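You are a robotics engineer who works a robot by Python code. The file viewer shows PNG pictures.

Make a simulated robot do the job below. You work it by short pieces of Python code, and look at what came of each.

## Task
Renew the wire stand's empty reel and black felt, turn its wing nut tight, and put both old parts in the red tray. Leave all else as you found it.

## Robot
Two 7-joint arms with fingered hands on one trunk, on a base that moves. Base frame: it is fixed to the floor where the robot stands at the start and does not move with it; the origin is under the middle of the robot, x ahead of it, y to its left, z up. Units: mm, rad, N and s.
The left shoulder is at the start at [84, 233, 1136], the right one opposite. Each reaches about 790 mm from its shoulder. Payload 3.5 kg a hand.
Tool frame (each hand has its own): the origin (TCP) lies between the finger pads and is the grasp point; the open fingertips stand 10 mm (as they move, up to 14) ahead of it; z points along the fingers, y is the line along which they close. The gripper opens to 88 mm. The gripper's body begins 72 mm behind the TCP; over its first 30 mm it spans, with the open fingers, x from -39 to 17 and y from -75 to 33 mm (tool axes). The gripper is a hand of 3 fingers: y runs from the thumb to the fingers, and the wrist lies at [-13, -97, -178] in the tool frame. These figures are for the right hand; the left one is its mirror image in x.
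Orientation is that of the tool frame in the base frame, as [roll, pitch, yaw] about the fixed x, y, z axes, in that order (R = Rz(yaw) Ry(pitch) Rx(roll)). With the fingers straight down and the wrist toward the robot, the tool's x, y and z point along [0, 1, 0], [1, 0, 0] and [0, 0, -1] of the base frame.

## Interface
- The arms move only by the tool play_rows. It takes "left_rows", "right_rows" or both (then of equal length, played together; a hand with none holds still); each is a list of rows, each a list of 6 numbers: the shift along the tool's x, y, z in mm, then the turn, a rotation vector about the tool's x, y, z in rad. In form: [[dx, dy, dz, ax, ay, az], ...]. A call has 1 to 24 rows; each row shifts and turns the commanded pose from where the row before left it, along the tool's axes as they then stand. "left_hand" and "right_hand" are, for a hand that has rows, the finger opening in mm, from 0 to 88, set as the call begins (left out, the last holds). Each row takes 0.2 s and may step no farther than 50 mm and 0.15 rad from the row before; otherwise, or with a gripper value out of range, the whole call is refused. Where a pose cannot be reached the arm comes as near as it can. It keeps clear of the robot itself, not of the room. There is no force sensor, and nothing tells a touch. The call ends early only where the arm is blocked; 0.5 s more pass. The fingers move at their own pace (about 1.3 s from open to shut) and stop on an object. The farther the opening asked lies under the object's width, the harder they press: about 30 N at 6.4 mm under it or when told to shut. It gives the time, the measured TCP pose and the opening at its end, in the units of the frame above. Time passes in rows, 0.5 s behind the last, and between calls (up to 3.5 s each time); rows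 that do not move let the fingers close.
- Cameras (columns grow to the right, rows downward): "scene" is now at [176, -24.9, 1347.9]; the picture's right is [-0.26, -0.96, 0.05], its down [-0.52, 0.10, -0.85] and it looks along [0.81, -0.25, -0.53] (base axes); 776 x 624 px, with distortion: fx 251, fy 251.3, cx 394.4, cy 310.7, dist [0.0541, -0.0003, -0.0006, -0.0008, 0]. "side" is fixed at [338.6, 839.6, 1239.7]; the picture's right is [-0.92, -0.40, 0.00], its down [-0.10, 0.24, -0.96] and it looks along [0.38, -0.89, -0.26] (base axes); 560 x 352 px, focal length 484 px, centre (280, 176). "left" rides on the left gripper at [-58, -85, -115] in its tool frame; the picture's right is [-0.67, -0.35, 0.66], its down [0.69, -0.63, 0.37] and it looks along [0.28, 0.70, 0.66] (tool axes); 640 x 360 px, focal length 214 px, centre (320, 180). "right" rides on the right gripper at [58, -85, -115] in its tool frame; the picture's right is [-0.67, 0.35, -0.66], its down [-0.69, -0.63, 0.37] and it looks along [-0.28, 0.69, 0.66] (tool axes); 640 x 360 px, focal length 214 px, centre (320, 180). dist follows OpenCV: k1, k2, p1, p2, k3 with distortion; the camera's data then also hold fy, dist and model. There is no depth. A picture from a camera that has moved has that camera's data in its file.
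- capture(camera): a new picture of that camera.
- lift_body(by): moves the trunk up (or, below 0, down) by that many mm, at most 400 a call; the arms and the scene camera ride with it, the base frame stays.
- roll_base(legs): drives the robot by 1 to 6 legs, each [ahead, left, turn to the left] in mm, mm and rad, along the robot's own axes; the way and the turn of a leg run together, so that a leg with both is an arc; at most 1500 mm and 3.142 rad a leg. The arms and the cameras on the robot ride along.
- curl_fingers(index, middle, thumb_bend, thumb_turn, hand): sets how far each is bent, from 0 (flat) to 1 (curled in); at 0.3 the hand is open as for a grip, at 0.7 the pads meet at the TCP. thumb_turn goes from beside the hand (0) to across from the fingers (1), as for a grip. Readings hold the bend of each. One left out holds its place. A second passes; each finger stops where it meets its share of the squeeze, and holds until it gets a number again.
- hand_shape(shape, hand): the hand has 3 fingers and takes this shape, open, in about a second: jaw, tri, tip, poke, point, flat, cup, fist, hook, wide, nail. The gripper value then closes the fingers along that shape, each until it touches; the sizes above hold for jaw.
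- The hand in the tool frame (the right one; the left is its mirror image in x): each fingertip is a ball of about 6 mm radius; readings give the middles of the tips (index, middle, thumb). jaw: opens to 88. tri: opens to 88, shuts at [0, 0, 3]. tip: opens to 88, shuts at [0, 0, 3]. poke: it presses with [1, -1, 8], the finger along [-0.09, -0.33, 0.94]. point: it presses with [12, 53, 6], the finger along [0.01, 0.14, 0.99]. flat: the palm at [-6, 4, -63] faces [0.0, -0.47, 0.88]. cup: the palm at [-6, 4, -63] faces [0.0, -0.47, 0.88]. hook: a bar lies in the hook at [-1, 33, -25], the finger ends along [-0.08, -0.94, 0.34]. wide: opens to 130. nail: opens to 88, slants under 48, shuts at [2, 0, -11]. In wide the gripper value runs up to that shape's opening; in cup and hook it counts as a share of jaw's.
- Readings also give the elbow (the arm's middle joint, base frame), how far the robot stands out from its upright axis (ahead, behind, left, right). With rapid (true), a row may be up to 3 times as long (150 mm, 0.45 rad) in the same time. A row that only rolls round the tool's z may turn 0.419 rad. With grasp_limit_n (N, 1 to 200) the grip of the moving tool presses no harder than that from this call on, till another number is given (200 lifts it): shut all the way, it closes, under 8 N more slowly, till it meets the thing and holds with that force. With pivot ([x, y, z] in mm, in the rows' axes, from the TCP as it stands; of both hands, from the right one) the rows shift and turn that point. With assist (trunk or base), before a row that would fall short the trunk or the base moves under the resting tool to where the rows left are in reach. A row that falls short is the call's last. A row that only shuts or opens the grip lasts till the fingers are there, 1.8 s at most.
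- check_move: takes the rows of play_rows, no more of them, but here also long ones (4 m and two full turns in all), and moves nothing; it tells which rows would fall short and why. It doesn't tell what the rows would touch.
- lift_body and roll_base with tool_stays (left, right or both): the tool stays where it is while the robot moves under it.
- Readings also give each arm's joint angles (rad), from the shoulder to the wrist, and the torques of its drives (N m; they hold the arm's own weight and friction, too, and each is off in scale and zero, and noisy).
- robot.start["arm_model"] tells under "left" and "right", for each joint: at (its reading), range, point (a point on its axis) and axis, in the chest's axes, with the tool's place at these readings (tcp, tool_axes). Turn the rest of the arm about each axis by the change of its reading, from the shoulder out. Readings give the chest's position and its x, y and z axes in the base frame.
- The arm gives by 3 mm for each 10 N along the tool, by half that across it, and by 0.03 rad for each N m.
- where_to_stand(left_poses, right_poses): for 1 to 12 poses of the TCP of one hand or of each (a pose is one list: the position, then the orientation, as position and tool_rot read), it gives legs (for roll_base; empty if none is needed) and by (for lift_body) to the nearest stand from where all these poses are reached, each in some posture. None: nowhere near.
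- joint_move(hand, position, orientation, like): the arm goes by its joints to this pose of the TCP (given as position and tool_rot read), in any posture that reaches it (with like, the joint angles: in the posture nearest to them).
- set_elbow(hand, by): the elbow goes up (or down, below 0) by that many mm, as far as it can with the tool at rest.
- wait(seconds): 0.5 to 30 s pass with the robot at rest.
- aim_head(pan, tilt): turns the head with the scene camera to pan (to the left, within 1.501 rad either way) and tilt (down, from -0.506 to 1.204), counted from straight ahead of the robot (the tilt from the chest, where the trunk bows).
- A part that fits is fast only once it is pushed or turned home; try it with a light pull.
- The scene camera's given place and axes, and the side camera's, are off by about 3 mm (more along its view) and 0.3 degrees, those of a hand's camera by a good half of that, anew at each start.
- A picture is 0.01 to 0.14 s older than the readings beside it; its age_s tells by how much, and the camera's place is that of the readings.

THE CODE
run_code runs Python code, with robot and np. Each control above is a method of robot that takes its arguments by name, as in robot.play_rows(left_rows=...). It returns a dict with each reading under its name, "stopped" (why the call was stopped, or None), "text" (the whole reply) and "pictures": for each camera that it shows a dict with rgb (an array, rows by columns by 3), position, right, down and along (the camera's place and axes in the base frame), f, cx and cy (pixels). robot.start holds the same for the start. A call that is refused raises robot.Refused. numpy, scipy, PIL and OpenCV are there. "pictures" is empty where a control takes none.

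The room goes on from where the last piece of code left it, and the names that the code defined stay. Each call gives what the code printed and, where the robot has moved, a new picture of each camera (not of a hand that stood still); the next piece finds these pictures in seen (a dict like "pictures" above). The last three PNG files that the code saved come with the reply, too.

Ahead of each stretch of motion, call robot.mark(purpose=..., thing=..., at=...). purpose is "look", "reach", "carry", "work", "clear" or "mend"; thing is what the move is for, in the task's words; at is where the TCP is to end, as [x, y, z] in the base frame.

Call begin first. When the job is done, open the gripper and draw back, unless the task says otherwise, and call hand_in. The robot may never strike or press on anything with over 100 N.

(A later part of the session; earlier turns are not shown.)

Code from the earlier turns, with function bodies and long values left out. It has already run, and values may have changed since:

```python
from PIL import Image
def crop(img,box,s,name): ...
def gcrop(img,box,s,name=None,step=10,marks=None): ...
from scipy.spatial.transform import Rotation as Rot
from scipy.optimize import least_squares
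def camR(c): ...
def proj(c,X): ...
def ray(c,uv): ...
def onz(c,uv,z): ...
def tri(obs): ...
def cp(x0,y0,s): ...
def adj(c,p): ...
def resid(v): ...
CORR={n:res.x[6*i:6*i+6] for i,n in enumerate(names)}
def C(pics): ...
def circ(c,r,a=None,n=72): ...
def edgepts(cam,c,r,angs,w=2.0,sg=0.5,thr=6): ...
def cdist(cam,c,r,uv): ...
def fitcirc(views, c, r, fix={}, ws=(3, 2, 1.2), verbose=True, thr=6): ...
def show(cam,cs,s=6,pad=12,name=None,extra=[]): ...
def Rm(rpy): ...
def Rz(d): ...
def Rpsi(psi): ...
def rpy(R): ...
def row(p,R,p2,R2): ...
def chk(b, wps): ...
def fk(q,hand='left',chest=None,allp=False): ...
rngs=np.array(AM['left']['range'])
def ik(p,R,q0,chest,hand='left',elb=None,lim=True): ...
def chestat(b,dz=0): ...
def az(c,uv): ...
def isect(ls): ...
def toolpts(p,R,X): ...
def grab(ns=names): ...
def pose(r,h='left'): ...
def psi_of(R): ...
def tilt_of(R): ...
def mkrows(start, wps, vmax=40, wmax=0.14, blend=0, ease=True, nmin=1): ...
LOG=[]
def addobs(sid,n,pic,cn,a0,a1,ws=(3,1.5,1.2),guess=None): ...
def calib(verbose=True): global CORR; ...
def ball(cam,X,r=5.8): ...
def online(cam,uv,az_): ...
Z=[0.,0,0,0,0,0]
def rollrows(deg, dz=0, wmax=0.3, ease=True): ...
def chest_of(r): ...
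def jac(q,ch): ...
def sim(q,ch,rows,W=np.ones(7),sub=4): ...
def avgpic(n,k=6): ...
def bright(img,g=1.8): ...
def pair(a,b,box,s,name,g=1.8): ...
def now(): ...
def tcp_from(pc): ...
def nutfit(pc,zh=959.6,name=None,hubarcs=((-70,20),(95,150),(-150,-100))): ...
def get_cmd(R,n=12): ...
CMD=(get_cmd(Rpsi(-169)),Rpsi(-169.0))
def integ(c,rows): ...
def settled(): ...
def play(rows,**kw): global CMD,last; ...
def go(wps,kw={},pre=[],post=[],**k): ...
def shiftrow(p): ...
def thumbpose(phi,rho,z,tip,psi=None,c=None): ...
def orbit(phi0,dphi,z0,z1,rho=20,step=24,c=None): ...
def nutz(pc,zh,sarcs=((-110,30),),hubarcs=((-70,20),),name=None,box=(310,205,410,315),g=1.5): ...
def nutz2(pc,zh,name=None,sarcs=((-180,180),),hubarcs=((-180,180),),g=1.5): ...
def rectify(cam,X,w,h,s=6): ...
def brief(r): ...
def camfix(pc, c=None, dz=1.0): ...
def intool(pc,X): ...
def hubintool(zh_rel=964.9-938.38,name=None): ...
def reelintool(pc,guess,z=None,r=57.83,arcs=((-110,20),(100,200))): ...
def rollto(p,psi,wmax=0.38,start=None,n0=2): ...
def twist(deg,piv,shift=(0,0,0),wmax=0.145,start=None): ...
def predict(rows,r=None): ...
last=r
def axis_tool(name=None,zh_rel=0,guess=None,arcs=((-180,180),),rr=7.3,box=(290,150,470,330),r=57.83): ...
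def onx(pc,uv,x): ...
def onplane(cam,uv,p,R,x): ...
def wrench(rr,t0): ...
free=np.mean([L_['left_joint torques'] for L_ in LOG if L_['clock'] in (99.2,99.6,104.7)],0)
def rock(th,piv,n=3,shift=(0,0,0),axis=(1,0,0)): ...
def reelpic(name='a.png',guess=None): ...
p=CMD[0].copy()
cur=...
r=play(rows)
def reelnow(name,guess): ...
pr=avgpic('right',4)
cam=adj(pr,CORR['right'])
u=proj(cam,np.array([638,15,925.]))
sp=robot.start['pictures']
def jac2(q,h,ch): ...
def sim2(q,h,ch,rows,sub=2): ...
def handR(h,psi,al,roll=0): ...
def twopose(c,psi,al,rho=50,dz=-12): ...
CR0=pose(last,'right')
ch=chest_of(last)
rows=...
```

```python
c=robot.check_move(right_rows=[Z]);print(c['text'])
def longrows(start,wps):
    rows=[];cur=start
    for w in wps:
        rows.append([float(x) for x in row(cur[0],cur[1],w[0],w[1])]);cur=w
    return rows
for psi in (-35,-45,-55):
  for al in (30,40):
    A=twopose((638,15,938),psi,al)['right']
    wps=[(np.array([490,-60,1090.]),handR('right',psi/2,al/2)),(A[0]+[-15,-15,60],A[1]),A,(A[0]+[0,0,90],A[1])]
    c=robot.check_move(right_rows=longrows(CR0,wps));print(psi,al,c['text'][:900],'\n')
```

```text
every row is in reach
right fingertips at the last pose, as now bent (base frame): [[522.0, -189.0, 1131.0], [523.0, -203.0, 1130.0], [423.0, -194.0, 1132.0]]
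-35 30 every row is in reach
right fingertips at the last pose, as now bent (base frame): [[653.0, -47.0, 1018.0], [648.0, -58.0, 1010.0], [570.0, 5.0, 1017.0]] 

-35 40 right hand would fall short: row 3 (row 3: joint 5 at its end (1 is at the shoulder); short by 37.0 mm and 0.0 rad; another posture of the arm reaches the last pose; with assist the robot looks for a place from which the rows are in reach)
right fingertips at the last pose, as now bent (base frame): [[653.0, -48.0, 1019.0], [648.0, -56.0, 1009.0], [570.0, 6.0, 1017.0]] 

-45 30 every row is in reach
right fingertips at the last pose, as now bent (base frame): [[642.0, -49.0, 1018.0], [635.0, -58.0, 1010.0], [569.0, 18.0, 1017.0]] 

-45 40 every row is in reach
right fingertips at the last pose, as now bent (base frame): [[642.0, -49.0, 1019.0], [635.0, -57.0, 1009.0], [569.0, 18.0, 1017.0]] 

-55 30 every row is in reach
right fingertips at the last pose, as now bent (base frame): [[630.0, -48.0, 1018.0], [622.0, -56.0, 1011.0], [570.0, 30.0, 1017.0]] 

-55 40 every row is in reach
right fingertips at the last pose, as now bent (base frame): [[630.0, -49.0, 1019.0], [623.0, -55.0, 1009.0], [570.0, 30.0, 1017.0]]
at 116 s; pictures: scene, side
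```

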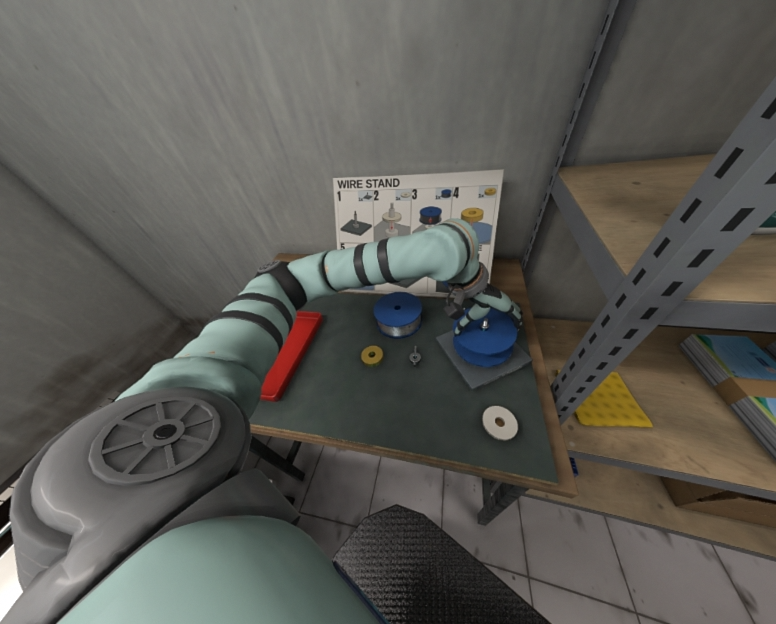

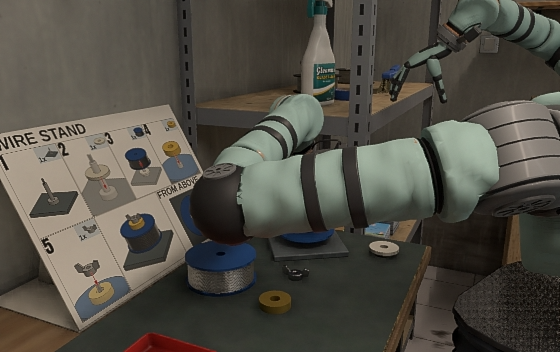

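```python
def chest_at(x,y,hd):
    c0=chest_of(last);bx,by,bh=last['robot x, y, heading'];D=Rz(np.degrees(hd-bh))
    return (np.array([x,y,0])+D@(c0[0]-[bx,by,0]),D@c0[1])
def ikz(p,R,q0,chest,hand,ez):
    def f(q):
        pp,RR,J=fk(q,hand,chest,True)
        return np.r_[(pp-p),200*Rot.from_matrix(R.T@RR).as_rotvec(),0.05*(q-q0),0.3*(J[3,2]-ez)]
    s=least_squares(f,q0);return s.x,np.linalg.norm(s.fun[:6]),fk(s.x,hand,chest,True)[2][3]
qR=np.array([1.5,.6,-1.3,2.0,-2.9,1.7,-1.4]);qL=np.array([.87,1.14,-.6,1.98,1.6,-1.1,1.1])
for base in [(139.5,115.4,-.415),(130,230,-.1),(110,230,-.1),(110,220,0.0)]:
    chh=chest_at(*base);print('base',base)
    for nm,c_,psi in (('stand',(638,15,938),-45),('stand up',(638,15,1020),-45),('full',(713,206,908),-15),('tray',(625,482,913),15)):
        T_=twopose(c_,psi,30)
        for h,q0 in (('right',qR),('left',qL)):
            for ez in ((1080,1180) if h=='right' else (1060,)):
                q,e,el=ikz(*T_[h],q0,chh,h,ez);print('  ',nm,h,q,'err %.1f'%e,el.round(),'marg %.2f'%np.minimum(q-rngs[:,0],rngs[:,1]-q).min())
```

```text
base (139.5, 115.4, -0.415)
   stand right [ 1.5   0.54 -1.3   2.01 -3.16  1.88 -1.42] err 0.0 [ 372. -295. 1080.] marg -0.30
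   stand right [ 1.85  0.58 -1.66  2.01 -2.86  1.57 -0.98] err 0.0 [ 384. -277. 1180.] marg 0.00
   stand left [ 0.95  1.18 -0.75  1.9   1.73 -0.98  0.88] err 0.0 [ 563.  453. 1060.] marg 0.61
   stand up right [ 1.49  0.5  -1.01  2.03 -3.24  2.18 -1.78] err 0.0 [ 377. -286. 1080.] marg -0.38
   stand up right [ 1.81  0.64 -1.35  2.04 -2.83  1.8  -1.31] err 0.0 [ 374. -294. 1180.] marg 0.04
   stand up left [ 0.98  1.12 -0.49  1.91  1.88 -1.32  1.04] err 0.0 [ 571.  439. 1060.] marg 0.60
   full right [ 1.64  0.05 -1.37  1.22 -2.67  1.08 -1.66] err 0.0 [ 420. -149. 1080.] marg 0.19
   full right [ 2.04  0.03 -1.89  1.21 -2.24  0.66 -1.14] err 0.0 [ 422. -111. 1180.] marg 0.43
   full left [ 0.1   1.39 -0.04  1.95  1.6  -0.85  0.96] err 0.0 [ 445.  567. 1060.] marg 0.56
   tray right [ 1.98 -0.75 -1.52  0.19 -1.56  0.56 -2.38] err 38.6 [ 333.   82. 1089.] marg -0.35
   tray right [ 2.3  -0.75 -2.45  0.35 -0.14  0.38 -2.52] err 40.5 [ 336.   84. 1116.] marg -0.35
   tray left [ 2.26  2.94 -2.23  1.98 -1.78  0.95  3.16] err 0.0 [ 208.  567. 1060.] marg -0.38
base (130, 230, -0.1)
   stand right [ 1.03  1.26 -0.94  2.34 -3.08  1.72 -1.46] err 0.0 [ 329. -276. 1080.] marg -0.22
   stand right [ 1.61  1.36 -1.64  2.35 -2.95  1.45 -1.04] err 0.0 [ 349. -264. 1180.] marg -0.09
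   stand left [ 1.45  0.39 -1.05  1.2   1.76 -1.01  0.73] err 0.0 [ 530.  437. 1060.] marg 0.80
   stand up right [ 1.03  1.2  -0.61  2.35 -3.    2.01 -1.77] err 0.0 [ 339. -270. 1080.] marg -0.14
   stand up right [ 1.5   1.43 -1.2   2.37 -2.74  1.63 -1.36] err 0.0 [ 329. -275. 1180.] marg 0.12
   stand up left [ 1.45  0.31 -0.7   1.22  1.69 -1.4   0.88] err 0.0 [ 528.  417. 1060.] marg 0.71
   full right [ 1.4   0.8  -1.29  1.79 -2.78  1.16 -1.59] err 0.0 [ 446. -165. 1080.] marg 0.09
   full right [ 1.81  0.81 -1.82  1.79 -2.67  0.85 -1.09] err 0.0 [ 461. -137. 1180.] marg 0.19
   full left [ 1.22  0.94 -1.06  1.66  1.37 -0.87  1.28] err 0.0 [ 490.  608. 1060.] marg 0.85
   tray right [ 1.62  0.14 -1.35  1.28 -2.49  0.94 -1.88] err 0.0 [ 484.   40. 1080.] marg 0.37
   tray right [ 2.    0.13 -1.85  1.28 -2.15  0.51 -1.37] err 0.0 [ 479.   73. 1180.] marg 0.53
   tray left [-0.07  1.38  0.09  2.2   1.24 -0.95  1.51] err 0.0 [ 252.  759. 1060.] marg 0.31
base (110, 230, -0.1)
   stand right [ 1.06  1.23 -0.96  2.26 -3.05  1.68 -1.47] err 0.0 [ 319. -271. 1080.] marg -0.19
   stand right [ 1.63  1.33 -1.65  2.27 -2.91  1.4  -1.05] err 0.0 [ 338. -258. 1180.] marg -0.05
   stand left [ 1.46  0.35 -1.    1.07  1.8  -1.05  0.63] err 0.0 [ 509.  423. 1060.] marg 0.75
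   stand up right [ 1.07  1.18 -0.64  2.27 -2.99  1.97 -1.78] err 0.0 [ 328. -265. 1080.] marg -0.13
   stand up right [ 1.53  1.39 -1.23  2.29 -2.72  1.6  -1.37] err 0.0 [ 319. -270. 1180.] marg 0.14
   stand up left [ 1.46  0.25 -0.61  1.09  1.67 -1.44  0.79] err 0.0 [ 506.  400. 1060.] marg 0.65
   full right [ 1.41  0.77 -1.29  1.7  -2.72  1.11 -1.63] err 0.0 [ 431. -156. 1080.] marg 0.14
   full right [ 1.82  0.78 -1.84  1.7  -2.6   0.79 -1.12] err 0.0 [ 446. -128. 1180.] marg 0.26
   full left [ 1.24  0.9  -1.06  1.56  1.43 -0.86  1.19] err 0.0 [ 476.  597. 1060.] marg 0.95
   tray right [ 1.62  0.11 -1.33  1.18 -2.41  0.9  -1.96] err 0.0 [ 463.   47. 1080.] marg 0.45
   tray right [ 2.02  0.09 -1.91  1.18 -1.95  0.43 -1.49] err 0.0 [ 456.   84. 1180.] marg 0.49
   tray left [ 0.04  1.39 -0.    2.13  1.25 -0.94  1.5 ] err 0.0 [ 251.  756. 1060.] marg 0.38
base (110, 220, 0.0)
   stand right [ 0.91  1.32 -0.83  2.35 -3.09  1.74 -1.46] err 0.0 [ 334. -279. 1080.] marg -0.22
   stand right [ 1.56  1.45 -1.61  2.37 -2.96  1.47 -1.03] err 0.0 [ 354. -266. 1180.] marg -0.10
   stand left [ 1.5   0.19 -0.95  0.9   1.83 -1.1   0.51] err 0.0 [ 483.  402. 1060.] marg 0.59
   stand up right [ 0.93  1.27 -0.51  2.36 -3.01  2.03 -1.77] err 0.0 [ 344. -273. 1080.] marg -0.15
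   stand up right [ 1.42  1.52 -1.14  2.38 -2.74  1.65 -1.35] err 0.0 [ 333. -278. 1180.] marg 0.12
   stand up left [ 1.49  0.05 -0.44  0.93  1.57 -1.53  0.68] err 0.0 [ 476.  372. 1060.] marg 0.45
   full right [ 1.35  0.89 -1.25  1.8  -2.78  1.18 -1.58] err 0.0 [ 450. -167. 1080.] marg 0.08
   full right [ 1.78  0.9  -1.82  1.81 -2.68  0.87 -1.08] err 0.0 [ 465. -139. 1180.] marg 0.18
   full left [ 1.32  0.77 -1.1   1.44  1.51 -0.85  1.07] err 0.0 [ 459.  583. 1060.] marg 1.08
   tray right [ 1.59  0.23 -1.34  1.29 -2.5   0.95 -1.87] err 0.0 [ 488.   39. 1080.] marg 0.36
   tray right [ 1.98  0.21 -1.87  1.29 -2.16  0.52 -1.36] err 0.0 [ 482.   72. 1180.] marg 0.61
   tray left [ 0.35  1.38 -0.29  2.06  1.28 -0.93  1.46] err 0.0 [ 247.  750. 1060.] marg 0.45
at 116 s; pictures: none, as the robot has not moved
```

```python
def ez(a): return np.array([np.cos(np.radians(a)),np.sin(np.radians(a)),0.])
TIPR=np.array([-3.,89,-16])
def tripod(c,azm,dpsi=-20,al=45,rhoL=48,dzL=-14,rR=54,dzR=-15):
    c=np.array(c,float);RL=handR('left',azm-90,al);RR=Rpsi(azm+dpsi)
    return {'left':(c+rhoL*ez(azm)+[0,0,dzL],RL),'right':(c-rR*ez(azm)+[0,0,dzR]-RR@TIPR,RR)}
ch=chest_of(last)
qR=np.array([1.5,.9,-1.1,2.2,-2.0,1.4,-2.4])
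for nm,c_,azm in (('stand',(638,15,938),40),('stand up',(638,15,1020),40),('full',(713,206,908),40),('full',(713,206,908),55),('tray',(555,482,913),60),('tray',(555,482,913),75),('tray',(620,482,913),70),('tray up',(555,482,990),70)):
    T_=tripod(c_,azm)
    for h,q0,zs in (('right',qR,(1080,1160)),('left',qL,(1030,))):
        for z_ in zs:
            q,e,el=ikz(*T_[h],q0,ch,h,z_);print(nm,azm,h,T_[h][0].round(),q,'err %.1f'%e,el.round(),'marg %.2f'%np.minimum(q-rngs[:,0],rngs[:,1]-q).min())
S_=tripod((638,15,938),40)['right']
for c_,azm in (((555,482,913),60),((555,482,913),75),((545,482,913),90),((620,482,913),70)):
    E_=tripod(c_,azm)['right']
    wps=[(np.array([465,-90,1030.]),Rpsi(10)),S_,(S_[0]+[0,0,85],S_[1]),(E_[0]+[0,0,80],E_[1]),E_]
    print(c_,azm,robot.check_move(right_rows=longrows(CR0,wps))['text'][:400])
```

```text
stand 40 right [512. -47. 907.] [ 1.39  0.8  -1.22  2.23 -2.7   1.46 -2.55] err 0.0 [ 316. -358. 1080.] marg 0.16
stand 40 right [512. -47. 907.] [ 1.69  0.86 -1.54  2.24 -2.59  1.18 -2.24] err 0.0 [ 328. -352. 1160.] marg 0.27
stand 40 left [675.  46. 924.] [ 0.87  1.1  -0.66  1.72  2.14 -0.98  0.53] err 0.0 [ 557.  446. 1030.] marg 0.73
stand up 40 right [512. -47. 989.] [ 1.39  0.74 -0.9   2.24 -2.64  1.79 -2.8 ] err 0.0 [ 327. -348. 1080.] marg 0.20
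stand up 40 right [512. -47. 989.] [ 1.65  0.89 -1.19  2.24 -2.42  1.45 -2.52] err 0.0 [ 320. -360. 1160.] marg 0.27
stand up 40 left [ 675.   46. 1006.] [ 0.9   1.04 -0.41  1.76  2.13 -1.28  0.81] err 0.0 [ 565.  433. 1030.] marg 0.73
full 40 right [587. 144. 877.] [ 1.62  0.14 -1.38  1.61 -2.73  1.41 -2.38] err 0.0 [ 417. -175. 1080.] marg 0.13
full 40 right [587. 144. 877.] [ 1.91  0.16 -1.64  1.61 -2.46  1.11 -2.05] err 0.0 [ 424. -158. 1160.] marg 0.40
full 40 left [750. 237. 894.] [ 0.63  1.2  -0.39  1.27  2.62 -1.46  0.08] err 0.0 [ 521.  496. 1030.] marg 0.24
full 55 right [607. 113. 877.] [ 1.59  0.25 -1.35  1.57 -2.48  1.16 -2.71] err 0.0 [ 410. -210. 1080.] marg 0.29
full 55 right [607. 113. 877.] [ 1.87  0.27 -1.66  1.57 -2.23  0.83 -2.4 ] err 0.0 [ 418. -193. 1160.] marg 0.60
full 55 left [741. 245. 894.] [ 0.36  1.27 -0.21  1.53  2.42 -1.11  0.21] err 0.0 [ 480.  535. 1030.] marg 0.44
tray 60 right [458. 380. 882.] [ 1.79 -0.52 -1.32  1.18 -2.69  1.36 -2.47] err 0.0 [ 378.   22. 1080.] marg -0.12
tray 60 right [458. 380. 882.] [ 2.2  -0.47 -1.51  1.18 -2.23  1.02 -2.15] err 0.0 [ 373.   40. 1160.] marg -0.07
tray 60 left [579. 524. 899.] [ 2.64  2.79 -2.34  1.38  2.74 -1.94  0.07] err 0.0 [ 300.  572. 1030.] marg -0.22
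tray 75 right [488. 359. 882.] [ 1.75 -0.4  -1.32  1.18 -2.45  1.15 -2.78] err 0.0 [ 395.  -11. 1080.] marg -0.00
tray 75 right [488. 359. 882.] [ 2.13 -0.36 -1.57  1.19 -1.99  0.78 -2.5 ] err 0.0 [ 392.    7. 1160.] marg 0.04
tray 75 left [567. 528. 899.] [ 2.47  2.91 -2.25  1.56 -1.51  1.65  2.23] err 0.0 [ 247.  567. 1030.] marg -0.35
tray 70 right [542. 365. 882.] [ 1.77 -0.51 -1.25  0.86 -2.39  1.1  -2.93] err 0.0 [ 381.   17. 1080.] marg -0.11
tray 70 right [542. 365. 882.] [ 2.23 -0.47 -1.7   0.86 -1.56  0.67 -2.71] err 0.0 [ 373.   40. 1160.] marg -0.07
tray 70 left [636. 527. 899.] [-0.47  1.11  0.71  1.36  2.69 -1.61  0.07] err 0.0 [ 318.  601. 1030.] marg 0.17
tray up 70 right [477. 365. 959.] [ 1.73 -0.46 -1.04  1.24 -2.74  1.54 -2.91] err 0.0 [ 388.    3. 1080.] marg -0.06
tray up 70 right [477. 365. 959.] [ 2.07 -0.34 -1.27  1.25 -2.26  1.19 -2.61] err 0.0 [ 397.   -2. 1160.] marg 0.07
tray up 70 left [571. 527. 976.] [ 2.57  2.86 -2.04  1.58  2.72 -1.97  0.4 ] err 0.0 [ 271.  571. 1030.] marg -0.30
(555, 482, 913) 60 right hand would fall short: row 4, 5 (row 4: the arm would meet the other arm; short by 136.0 mm and 0.105 rad; no clear posture reaches the last pose from here; it does with the base -71.0 mm ahead and 71.0 to the left; with assist the robot looks for a place from which the rows are in reach)
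right fingertips at the last pose, as now bent (base frame): [[493.0, 418.0, 881.0], [503.0, 408.0, 880.
(555, 482, 913) 75 right hand would fall short: row 4, 5 (row 4: the arm would meet the robot's body; short by 79.0 mm and 0.122 rad; no clear posture reaches the last pose from here; it does with the base 0.0 mm ahead and 100.0 to the left; it does with the tool turned by [0.524, 0.087, 0.0] rad about the base axes; with assist the robot looks for a place from which the rows are in reach)
right fingertips at the la
(545, 482, 913) 90 right hand would fall short: row 4, 5 (row 4: the arm would meet the robot's body; short by 60.0 mm and 0.122 rad; no clear posture reaches the last pose from here; it does with the base 71.0 mm ahead and 71.0 to the left; it does with the tool turned by [0.244, -0.087, 0.0] rad about the base axes; with assist the robot looks for a place from which the rows are in reach)
right fingertips at the l
(620, 482, 913) 70 right hand would fall short: row 4, 5 (row 4: the arm would meet the robot's body; short by 92.0 mm and 0.105 rad; no clear posture reaches the last pose from here; it does with the base 0.0 mm ahead and 100.0 to the left; with assist the robot looks for a place from which the rows are in reach)
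right fingertips at the last pose, as now bent (base frame): [[571.0, 408.0, 881.0], [582.0, 400.0, 880
at 116 s; pictures: scene, side
```

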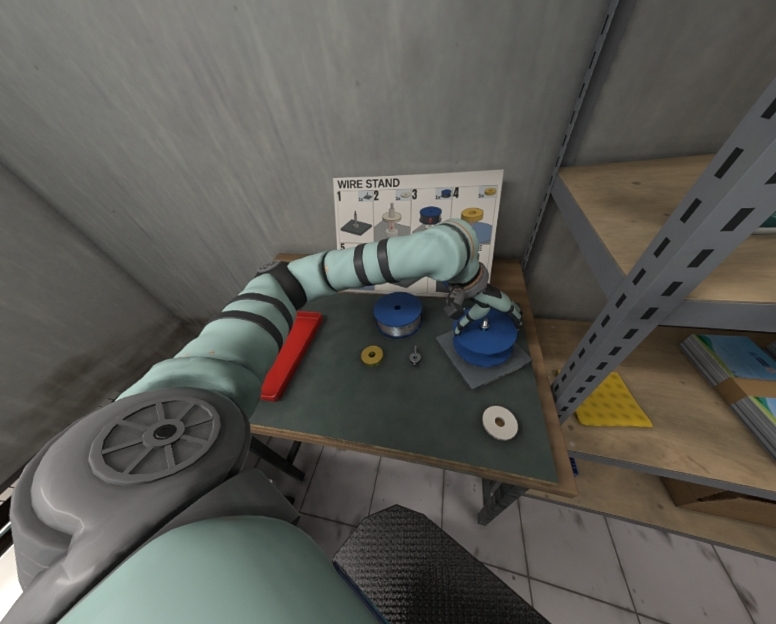

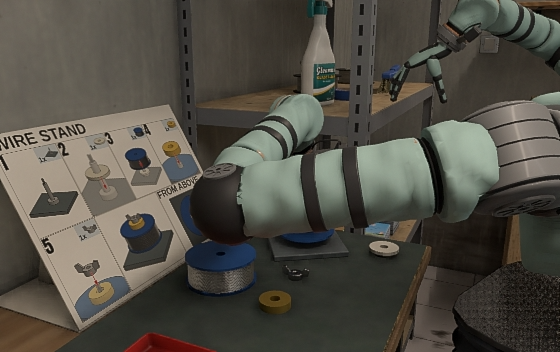

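```python
qR=np.array([1.5,.9,-1.1,2.0,-2.4,1.3,-2.4]);qL=np.array([1.0,.9,-.6,1.6,1.8,-1.1,.8])
def reach(p,R,chh,h):
    w=p+R@np.array([-13 if h=='right' else 13,-97,-178]);s=chh[0]+chh[1]@np.array([55.6,233 if h=='left' else -233,24.5]);return np.linalg.norm(w-s)
for base in [(125,235,-.15),(135,225,-.25),(135,250,-.3)]:
    chh=chest_at(*base);print('base',base)
    for nm,c_,azm in (('stand',(638,15,938),45),('stand up',(638,15,1020),45),('full',(713,206,908),55),('tray',(620,482,913),70),('tray up',(620,482,990),70)):
        T_=tripod(c_,azm)
        for h,q0,z_ in (('right',qR,1120),('left',qL,1040)):
            q,e,el=ikz(*T_[h],q0,chh,h,z_);print('  ',nm,h,q,'err %.1f'%e,el.round(),'marg %.2f'%np.minimum(q-rngs[:,0],rngs[:,1]-q).min(),'d %.0f'%reach(*T_[h],chh,h))
    for nm,p_,ps in [('nut',(638,15,960),x) for x in (-150,-120,-90,-45,0,20)]+[('felt',(487,-4,873),-70),('felt tray',(520,482,880),-70),('nutmat',(600,150,871),-80),('spmat',(598,245,872),-95)]:
        q,e,el=ikz(np.array(p_,float),Rpsi(ps),qL,chh,'left',1100);print('  ',nm,ps,q,'err %.1f'%e,el.round(),'marg %.2f'%np.minimum(q-rngs[:,0],rngs[:,1]-q).min(),'d %.0f'%reach(np.array(p_,float),Rpsi(ps),chh,'left'))
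c0=adj(robot.start['pictures']['left'],CORR['left'])
for uv in [(400,329),(385,328),(350,340),(400,352),(567,346),(560,238)]: print(uv,onz(c0,uv,20))
```

```text
base (125, 235, -0.15)
   stand right [ 0.84  1.52 -0.77  2.31 -2.26  1.03 -2.86] err 0.0 [ 229. -307. 1120.] marg 0.14 d 287
   stand left [ 1.36  0.45 -1.    1.14  2.03 -0.92  0.54] err 0.0 [ 532.  446. 1040.] marg 0.84 d 524
   stand up right [ 0.81  1.49 -0.41  2.3  -2.11  1.34 -3.05] err 0.0 [ 230. -306. 1120.] marg -0.05 d 283
   stand up left [ 1.36  0.37 -0.66  1.2   1.86 -1.27  0.8 ] err 0.0 [ 530.  430. 1040.] marg 0.78 d 515
   full right [ 1.5   0.95 -1.43  1.96 -2.4   0.99 -2.6 ] err 0.0 [ 406. -201. 1120.] marg 0.40 d 375
   full left [ 1.18  0.85 -0.97  1.23  2.3  -0.93  0.28] err 0.0 [ 506.  577. 1040.] marg 0.56 d 513
   tray right [ 1.73  0.26 -1.49  1.68 -2.46  1.09 -2.46] err 0.0 [ 476.    2. 1120.] marg 0.41 d 435
   tray left [ 0.17  1.32 -0.07  1.65  2.45 -1.08  0.19] err 0.0 [ 311.  744. 1040.] marg 0.42 d 436
   tray up right [ 1.7   0.27 -1.22  1.71 -2.47  1.39 -2.7 ] err 0.0 [ 476.   -4. 1120.] marg 0.30 d 428
   tray up left [ 0.19  1.3   0.17  1.71  2.41 -1.31  0.49] err 0.0 [ 315.  743. 1040.] marg 0.45 d 421
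   nut -150 [ 1.76 -0.21  0.33  0.3   1.4  -2.29 -0.96] err 28.6 [ 476.  261. 1124.] marg 0.19 d 630
   nut -120 [ 1.65 -0.02 -0.55  0.55  2.   -1.85 -0.58] err 0.0 [ 500.  297. 1100.] marg 0.38 d 581
   nut -90 [ 1.62  0.27 -1.02  1.09  1.92 -1.32  0.01] err 0.0 [ 532.  371. 1100.] marg 0.67 d 532
   nut -45 [ 1.62  0.28 -1.09  1.35  1.39 -1.47  1.19] err 0.0 [ 533.  374. 1100.] marg 0.69 d 493
   nut 0 [ 1.68  0.07 -1.07  1.18  1.4  -2.07  2.16] err 0.0 [ 507.  310. 1100.] marg 0.47 d 520
   nut 20 [ 1.71 -0.08 -0.99  0.94  1.47 -2.33  2.52] err 0.0 [ 482.  272. 1100.] marg 0.32 d 549
   felt -70 [ 1.66  0.27 -1.45  1.68  1.26 -1.1   1.18] err 0.0 [ 531.  367. 1100.] marg 0.67 d 434
   felt tray -70 [-0.09  1.52  0.06  2.25  2.01 -1.01 -0.29] err 0.0 [ 282.  761. 1100.] marg 0.27 d 295
   nutmat -80 [ 1.49  0.77 -1.38  1.76  1.62 -0.88  0.33] err 0.0 [ 536.  524. 1100.] marg 0.75 d 418
   spmat -95 [ 1.36  1.02 -1.29  1.84  2.02 -0.96 -0.28] err 0.0 [ 507.  600. 1100.] marg 0.67 d 402
base (135, 225, -0.25)
   stand right [ 1.12  1.4  -1.03  2.29 -2.3   1.05 -2.82] err 0.0 [ 236. -315. 1120.] marg 0.18 d 295
   stand left [ 1.28  0.66 -1.01  1.39  1.94 -0.84  0.67] err 0.0 [ 562.  465. 1040.] marg 0.92 d 487
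   stand up right [ 1.08  1.37 -0.67  2.28 -2.16  1.36 -3.02] err 0.0 [ 238. -314. 1120.] marg -0.02 d 292
   stand up left [ 1.28  0.61 -0.71  1.44  1.87 -1.18  0.91] err 0.0 [ 563.  452. 1040.] marg 0.99 d 477
   full right [ 1.57  0.79 -1.47  1.89 -2.38  0.98 -2.61] err 0.0 [ 403. -200. 1120.] marg 0.39 d 391
   full left [ 1.02  1.04 -0.87  1.43  2.26 -0.88  0.33] err 0.0 [ 517.  592. 1040.] marg 0.61 d 481
   tray right [ 1.77  0.12 -1.49  1.58 -2.4   1.06 -2.5 ] err 0.0 [ 460.    3. 1120.] marg 0.46 d 455
   tray left [-3.31  2.59  3.42  1.65  2.41 -1.21  0.14] err 0.0 [ 306.  707. 1040.] marg -2.16 d 425
   tray up right [ 1.74  0.13 -1.22  1.61 -2.45  1.36 -2.75] err 0.0 [ 461.   -3. 1120.] marg 0.26 d 448
   tray up left [-0.15  1.26  0.49  1.76  2.45 -1.35  0.47] err 0.0 [ 312.  730. 1040.] marg 0.41 d 410
   nut -150 [ 1.67 -0.13  0.26  0.41  1.64 -2.53 -0.72] err 3.2 [ 506.  238. 1106.] marg 0.27 d 591
   nut -120 [ 1.59  0.35 -0.98  1.01  2.29 -1.59 -0.47] err 0.0 [ 562.  343. 1100.] marg 0.57 d 542
   nut -90 [ 1.56  0.49 -1.06  1.35  1.88 -1.28  0.15] err 0.0 [ 572.  386. 1100.] marg 0.89 d 493
   nut -45 [ 1.57  0.47 -1.1   1.57  1.4  -1.54  1.34] err 0.0 [ 571.  377. 1100.] marg 0.87 d 455
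   nut 0 [ 1.63  0.25 -1.1   1.41  1.54 -2.21  2.37] err 0.0 [ 551.  312. 1100.] marg 0.63 d 483
   nut 20 [ 1.66  0.13 -1.08  1.23  1.74 -2.53  2.82] err 0.0 [ 533.  278. 1100.] marg 0.18 d 512
   felt -70 [ 1.62  0.41 -1.45  1.85  1.21 -1.18  1.34] err 0.0 [ 566.  356. 1100.] marg 0.66 d 399
   felt tray -70 [ 2.51  2.48 -2.66  2.32  1.98 -1.09 -0.43] err 0.0 [ 257.  727. 1100.] marg -0.09 d 279
   nutmat -80 [ 1.41  0.95 -1.34  1.94  1.53 -0.9   0.45] err 0.0 [ 560.  528. 1100.] marg 0.57 d 380
   spmat -95 [ 1.23  1.2  -1.19  2.    1.95 -0.95 -0.22] err 0.0 [ 521.  606. 1100.] marg 0.52 d 367
base (135, 250, -0.3)
   stand right [ 1.14  1.38 -1.05  2.21 -2.21  1.01 -2.94] err 0.0 [ 216. -293. 1120.] marg 0.07 d 315
   stand left [ 1.28  0.67 -1.01  1.4   1.89 -0.82  0.73] err 0.0 [ 573.  471. 1040.] marg 0.97 d 486
   stand up right [ 1.11  1.36 -0.7   2.21 -2.1   1.33 -3.12] err 0.0 [ 218. -292. 1120.] marg -0.12 d 312
   stand up left [ 1.27  0.61 -0.71  1.44  1.82 -1.16  0.95] err 0.0 [ 573.  458. 1040.] marg 1.01 d 477
   full right [ 1.57  0.79 -1.46  1.85 -2.3   0.93 -2.71] err 0.0 [ 382. -187. 1120.] marg 0.30 d 399
   full left [ 0.99  1.07 -0.85  1.48  2.19 -0.83  0.39] err 0.0 [ 530.  606. 1040.] marg 0.67 d 473
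   tray right [ 1.77  0.14 -1.49  1.61 -2.38  1.04 -2.54] err 0.0 [ 449.    5. 1120.] marg 0.46 d 448
   tray left [ 2.86  2.62 -2.79  1.75  2.36 -1.15  0.17] err 0.0 [ 308.  726. 1040.] marg -0.22 d 407
   tray up right [ 1.74  0.15 -1.22  1.64 -2.42  1.34 -2.78] err 0.0 [ 449.   -1. 1120.] marg 0.22 d 442
   tray up left [-0.25  1.24  0.57  1.85  2.4  -1.29  0.51] err 0.0 [ 316.  750. 1040.] marg 0.46 d 391
   nut -150 [ 1.68 -0.11  0.26  0.39  1.58 -2.45 -0.76] err 5.5 [ 509.  248. 1109.] marg 0.29 d 595
   nut -120 [ 1.59  0.35 -0.97  0.97  2.26 -1.58 -0.45] err 0.0 [ 567.  346. 1100.] marg 0.60 d 545
   nut -90 [ 1.56  0.49 -1.05  1.33  1.86 -1.28  0.18] err 0.0 [ 579.  388. 1100.] marg 0.89 d 497
   nut -45 [ 1.57  0.46 -1.09  1.53  1.4  -1.55  1.37] err 0.0 [ 577.  377. 1100.] marg 0.86 d 462
   nut 0 [ 1.63  0.24 -1.09  1.35  1.54 -2.22  2.38] err 0.0 [ 552.  312. 1100.] marg 0.62 d 493
   nut 20 [ 1.66  0.11 -1.06  1.15  1.72 -2.52  2.81] err 0.0 [ 532.  278. 1100.] marg 0.19 d 523
   felt -70 [ 1.62  0.39 -1.45  1.8   1.21 -1.19  1.36] err 0.0 [ 570.  354. 1100.] marg 0.71 d 410
   felt tray -70 [ 2.45  2.51 -2.63  2.39  1.9  -1.06 -0.36] err 0.0 [ 270.  746. 1100.] marg -0.06 d 262
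   nutmat -80 [ 1.41  0.94 -1.34  1.94  1.48 -0.91  0.53] err 0.0 [ 575.  530. 1100.] marg 0.58 d 381
   spmat -95 [ 1.22  1.2  -1.19  2.02  1.89 -0.93 -0.13] err 0.0 [ 540.  612. 1100.] marg 0.50 d 362
(400, 329) [488.1  701.55  20.  ]
(385, 328) [524.46 774.31  20.  ]
(350, 340) [ 564.96 1007.2    20.  ]
(400, 352) [413.19 760.06  20.  ]
(567, 346) [209.75 182.08  20.  ]
(560, 238) [465.11 -83.64  20.  ]
at 116 s; pictures: none, as the robot has not moved
```

```python
def getcmd(h,n=12):
    key=h+' fingertips at the last pose, as now bent (base frame)';tips=np.array(last[h+'_fingertips'])
    def ft(d,R=None):
        c=robot.check_move(**{h+'_rows':[[float(x) for x in d]+[0,0,0]]});return np.mean(np.array(c[key]),0)
    cols=[(ft(np.eye(3)[i]*1000)-ft(-np.eye(3)[i]*1000))/2000 for i in range(3)]
    U,_,Vt=np.linalg.svd(np.array(cols).T);R=U@Vt
    E=[]
    for i in range(n):
        d=np.array([(i+.5)/n,((i*5)%n+.5)/n,((i*7)%n+.5)/n]);E.append(ft(R.T@d)-R@tips.mean(0)-d)
    return np.mean(E,0),R
CMDR=getcmd('right');print(CMDR[0],psi_of(CMDR[1]),tilt_of(CMDR[1]))
t_=getcmd('left');print(t_[0],CMD[0],np.degrees(Rot.from_matrix(t_[1].T@CMD[1]).as_rotvec()))
def brief2(r):
    print('t',r['clock'],'stop',r['stopped'])
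    for h,c in (('left',CMD),('right',CMDR)):
        p,R=pose(r,h);print(' ',h,'p',p,'cmd',c[0],'rot err',np.degrees(Rot.from_matrix(R@c[1].T).as_rotvec()),'gap',r[h+'_finger_gap'],'tips',r[h+'_fingertips'],'\n     q',r[h+'_joint angles'],'elb',r[h+'_elbow'],'tq',r[h+'_joint torques'])
    for k in r:
        if 'out of reach' in k or 'block' in k: print(k,r[k])
def play2(rl,rr_,**kw):
    global last,CMD,CMDR
    n=max(len(rl),len(rr_));rl=rl+[Z]*(n-len(rl));rr_=rr_+[Z]*(n-len(rr_))
    while rl:
        a,rl=rl[:24],rl[24:];b,rr_=rr_[:24],rr_[24:]
        r=robot.play_rows(left_rows=a,right_rows=b,**kw);last=r;LOG.append({k:v for k,v in r.items() if k!='pictures'});CMD=integ(CMD,a);CMDR=integ(CMDR,b)
        if r['stopped'] or any('out of reach' in k for k in r): print('!!!',r['stopped']);break
    brief2(r);return r
def chk2(rl,rr_):
    n=max(len(rl),len(rr_));rl=rl+[Z]*(n-len(rl));rr_=rr_+[Z]*(n-len(rr_))
    print(n,'rows',robot.check_move(left_rows=rl[:24],right_rows=rr_[:24])['text'])
    for h,rows in (('left',rl),('right',rr_)):
        o=sim2(last[h+'_joint angles'],h,chest_of(last),rows,sub=1);Q=np.array([x[0] for x in o])
        print(h,'elbow z',np.array([x[1][3][2] for x in o]).round(),'end',o[-1][1][3].round(),Q[-1],'marg',np.minimum(Q-rngs[:,0],rngs[:,1]-Q).min(0))
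AZM=42
RLV=handR('left',AZM-90,45);RRF=Rpsi(15)
cA=np.array([639.3,15.2,935.6])
preL=cA+64*ez(AZM)+[0,0,12]
preR=cA-82*ez(AZM)+[0,0,10]-RRF@TIPR;print(preL,preR)
rl0=[shiftrow(CMD[0]+[0,0,-6]),Z,Z];c1=integ(CMD,rl0)
rl1,e1=mkrows(c1,[(np.array([638,17,958.]),Rpsi(-72)),(cA+25*ez(AZM)+[0,0,40],handR('left',-62,12))],vmax=18,blend=.5)
rrA,e2=mkrows(CMDR,[(np.array([466,-95,1040.]),Rpsi(6)),(preR,RRF)],vmax=32,blend=1.5)
print(len(rl0+rl1),len(rrA));chk2(rl0+rl1,rrA)
```

```text
[ 472.59 -193.8  1133.19] 0.04295609809639018 [-0.25 -0.06]
[637.07  19.43 934.49] [636.44  18.96 933.4 ] [ 0.27 -0.01 -0.09]
[686.86  58.02 947.6 ] [491.62 -59.81 929.6 ]
8 9
9 rows every row is in reach
left fingertips at the last pose, as now bent (base frame): [[681.0, -19.0, 982.0], [691.0, -9.0, 975.0], [634.0, 80.0, 978.0]]
right fingertips at the last pose, as now bent (base frame): [[538.0, -43.0, 928.0], [542.0, -56.0, 927.0], [443.0, -73.0, 929.0]]
left elbow z [1060. 1060. 1060. 1063. 1069. 1074. 1077. 1079. 1079.] end [ 589.  406. 1079.] [ 1.16  1.07 -0.7   1.93  1.83 -1.42  0.84] marg [1.79 1.37 1.75 0.51 1.04 1.37 2.17]
right elbow z [1226. 1220. 1213. 1204. 1191. 1174. 1154. 1133. 1123.] end [ 308. -370. 1123.] [ 1.52  0.9  -1.28  2.36 -2.67  1.49 -2.37] marg [1.21 1.2  1.29 0.09 0.19 1.18 0.3 ]
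at 116 s; pictures: scene, side
```

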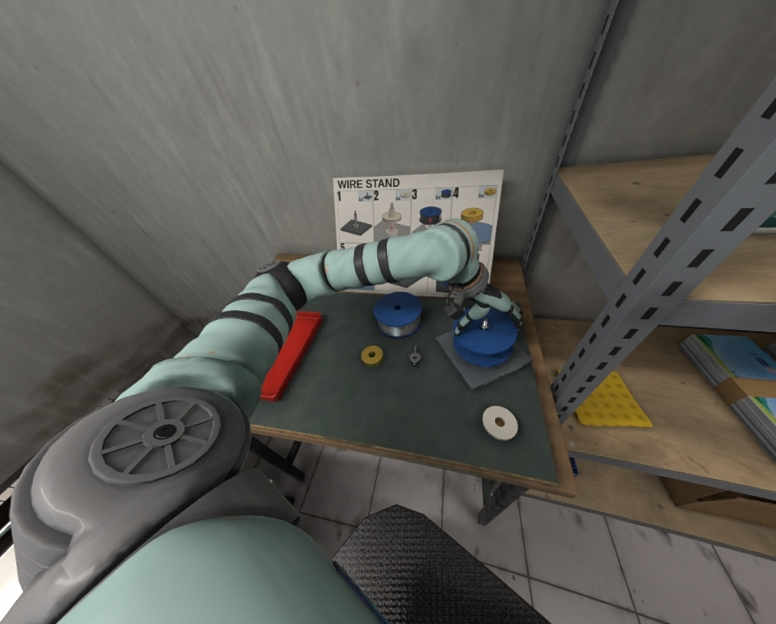

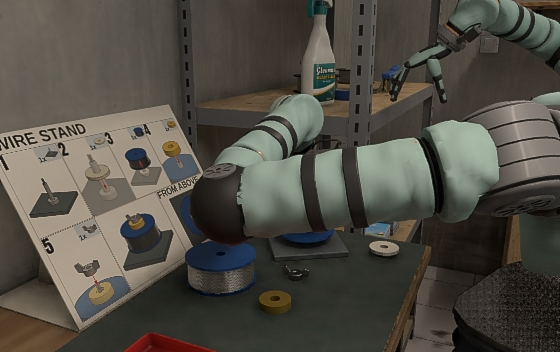

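```python
robot.mark(purpose='mend',thing='empty reel',at=[float(x) for x in e1[0].round(0)])
rl0=[shiftrow(CMD[0]+[0,0,-6]),Z,Z,Z];c1=integ(CMD,rl0)
rl1,e1=mkrows(c1,[(np.array([638,17,958.]),Rpsi(-72)),(cA+25*ez(AZM)+[0,0,40],handR('left',-62,12))],vmax=18,blend=.5)
r=play2(rl0+rl1,rrA,left_hand=130)
robot.mark(purpose='reach',thing='empty reel',at=[float(x) for x in preR.round(0)])
r=robot.hand_shape(shape='flat',hand='right');last=r;brief2(r);print(r['right_bend'])
```

```text
t 119.4 stop None
  left p [658.3  32.9 977.6] cmd [657.88  31.93 975.6 ] rot err [-0.25  0.04 -0.05] gap 129.6 tips [[-5.0, 70.7, -11.6], [8.7, 70.5, -10.9], [0.4, -69.7, -13.6]] 
     q [1.127, 1.073, -0.674, 1.941, 1.812, -1.403, 0.824] elb [585.6, 410.9, 1075.7] tq [12.86, 6.38, 6.28, -0.04, 0.08, 0.18, 0.01]
  right p [492.1 -59.6 930.3] cmd [491.62 -59.81 929.6 ] rot err [-0.03 -0.1   0.14] gap 88.0 tips [[4.5, 49.0, 2.2], [-9.5, 50.4, 2.6], [-0.2, -50.4, 1.3]] 
     q [1.518, 0.902, -1.272, 2.358, -2.67, 1.492, -2.37] elb [307.8, -367.2, 1124.5] tq [11.21, 4.05, 4.83, -0.24, -0.29, -0.06, -0.1]
t 120.3 stop None
  left p [658.4  32.9 977.5] cmd [657.88  31.93 975.6 ] rot err [-0.25  0.04 -0.05] gap 129.6 tips [[-5.0, 70.7, -11.6], [8.7, 70.5, -10.9], [0.4, -69.7, -13.6]] 
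     q [1.127, 1.073, -0.674, 1.941, 1.812, -1.403, 0.824] elb [585.6, 410.9, 1075.7] tq [12.91, 6.96, 6.3, 0.04, 0.08, 0.21, 0.01]
  right p [492.4 -59.9 929.9] cmd [491.62 -59.81 929.6 ] rot err [-0.06  0.02  0.14] gap 0.0 tips [[9.3, 76.4, -16.6], [-8.8, 86.5, -14.6], [41.2, 42.8, -37.3]] 
     q [1.518, 0.902, -1.272, 2.356, -2.67, 1.491, -2.37] elb [309.1, -369.5, 1123.9] tq [10.89, 4.36, 5.18, -0.21, -0.39, -0.01, -0.08]
[0.03, 0.02, 0.33, 0.12]
at 120 s; pictures: scene, right, left, side
```

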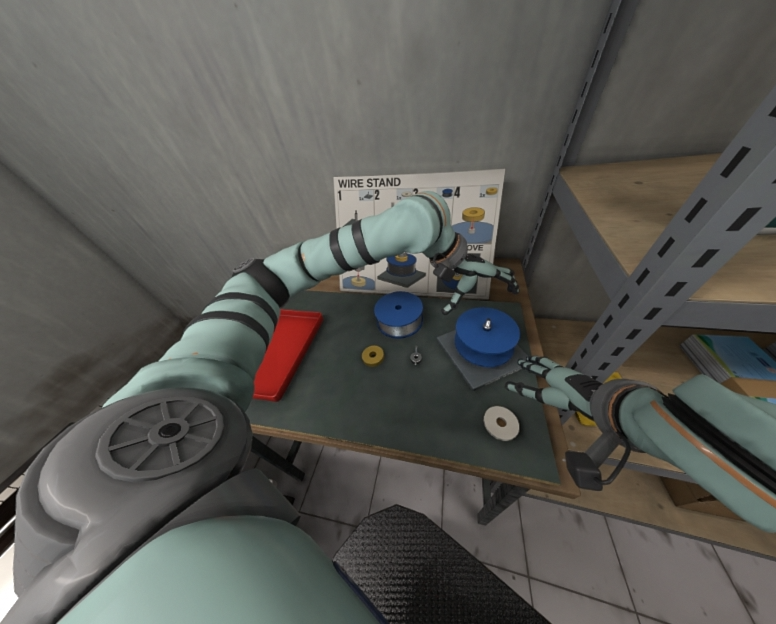

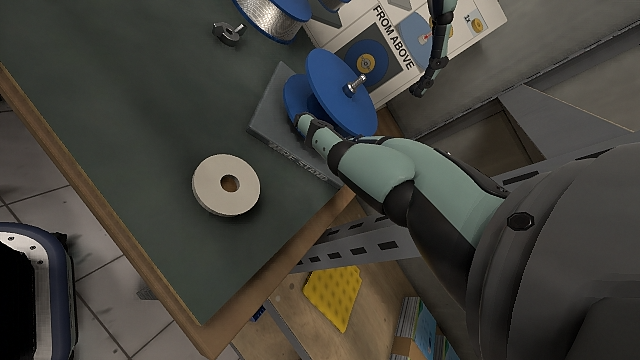

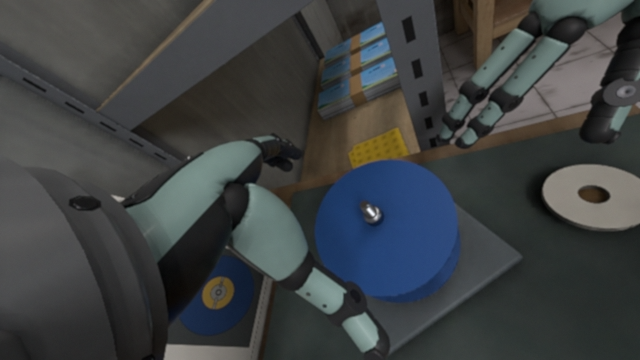

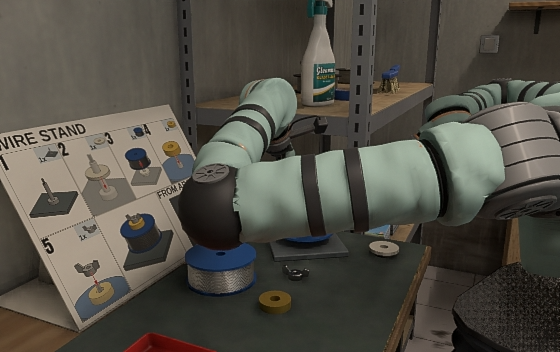

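```python
def tips_w(r,h): p,R=pose(r,h);return p+np.array(r[h+'_fingertips'])@R.T
mRr=None
pl=avgpic('left',4);pr=avgpic('right',4);pc=avgpic('scene',4)
KL=adj(pl,CORR['left']);KR=adj(pr,CORR['right']);KS=adj(pc,CORR['scene'])
oL=fitcirc([(KL,-170,170)],np.array([638.5,15,938.4]),57.83,fix={3:57.83},ws=(5,3,2,1.2))
oR=fitcirc([(KR,-60,170)],np.array([638.5,15,938.4]),57.83,fix={3:57.83},ws=(5,3,2,1.2))
oS=fitcirc([(KS,-170,170)],np.array([638.5,15,938.4]),57.83,fix={3:57.83,2:938.4},ws=(3,2,1.2))
pL_,RL_=tcp_from(pl);print('left tcp',pL_,'reel in cmd',CMD[0]+CMD[1]@intool(pl,oL[:3]))
TR=tips_w(last,'right');print(TR)
gcrop(bright(pl['rgb'],1.5),(300,20,560,320),4,'a.png',step=20,marks=[proj(KL,circ(oL,57.83))]+[proj(KL,t) for t in TR])
gcrop(bright(pr['rgb'],1.5),(240,20,460,210),5,'b.png',step=20,marks=[proj(KR,circ(oR,57.83))]+[proj(KR,t) for t in TR])
gcrop(bright(pc['rgb'],1.4),(430,280,600,430),6,'c.png',step=20,marks=[proj(KS,circ(oS,57.83))]+[proj(KS,t) for t in TR])
```

```text
[639.64  15.46 938.71  57.83] n 78 med 0.14
[640.02  16.6  936.85  57.83] n 56 med 0.1
[638.18  16.1  938.4   57.83] n 85 med 0.11
left tcp [658.88  32.72 978.3 ] reel in cmd [638.72  14.88 935.89]
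[[563.73 -30.95 946.45]
 [578.2  -45.79 944.46]
 [522.97  -8.91 967.13]]
at 120 s; pictures: a.png, b.png, c.png
```

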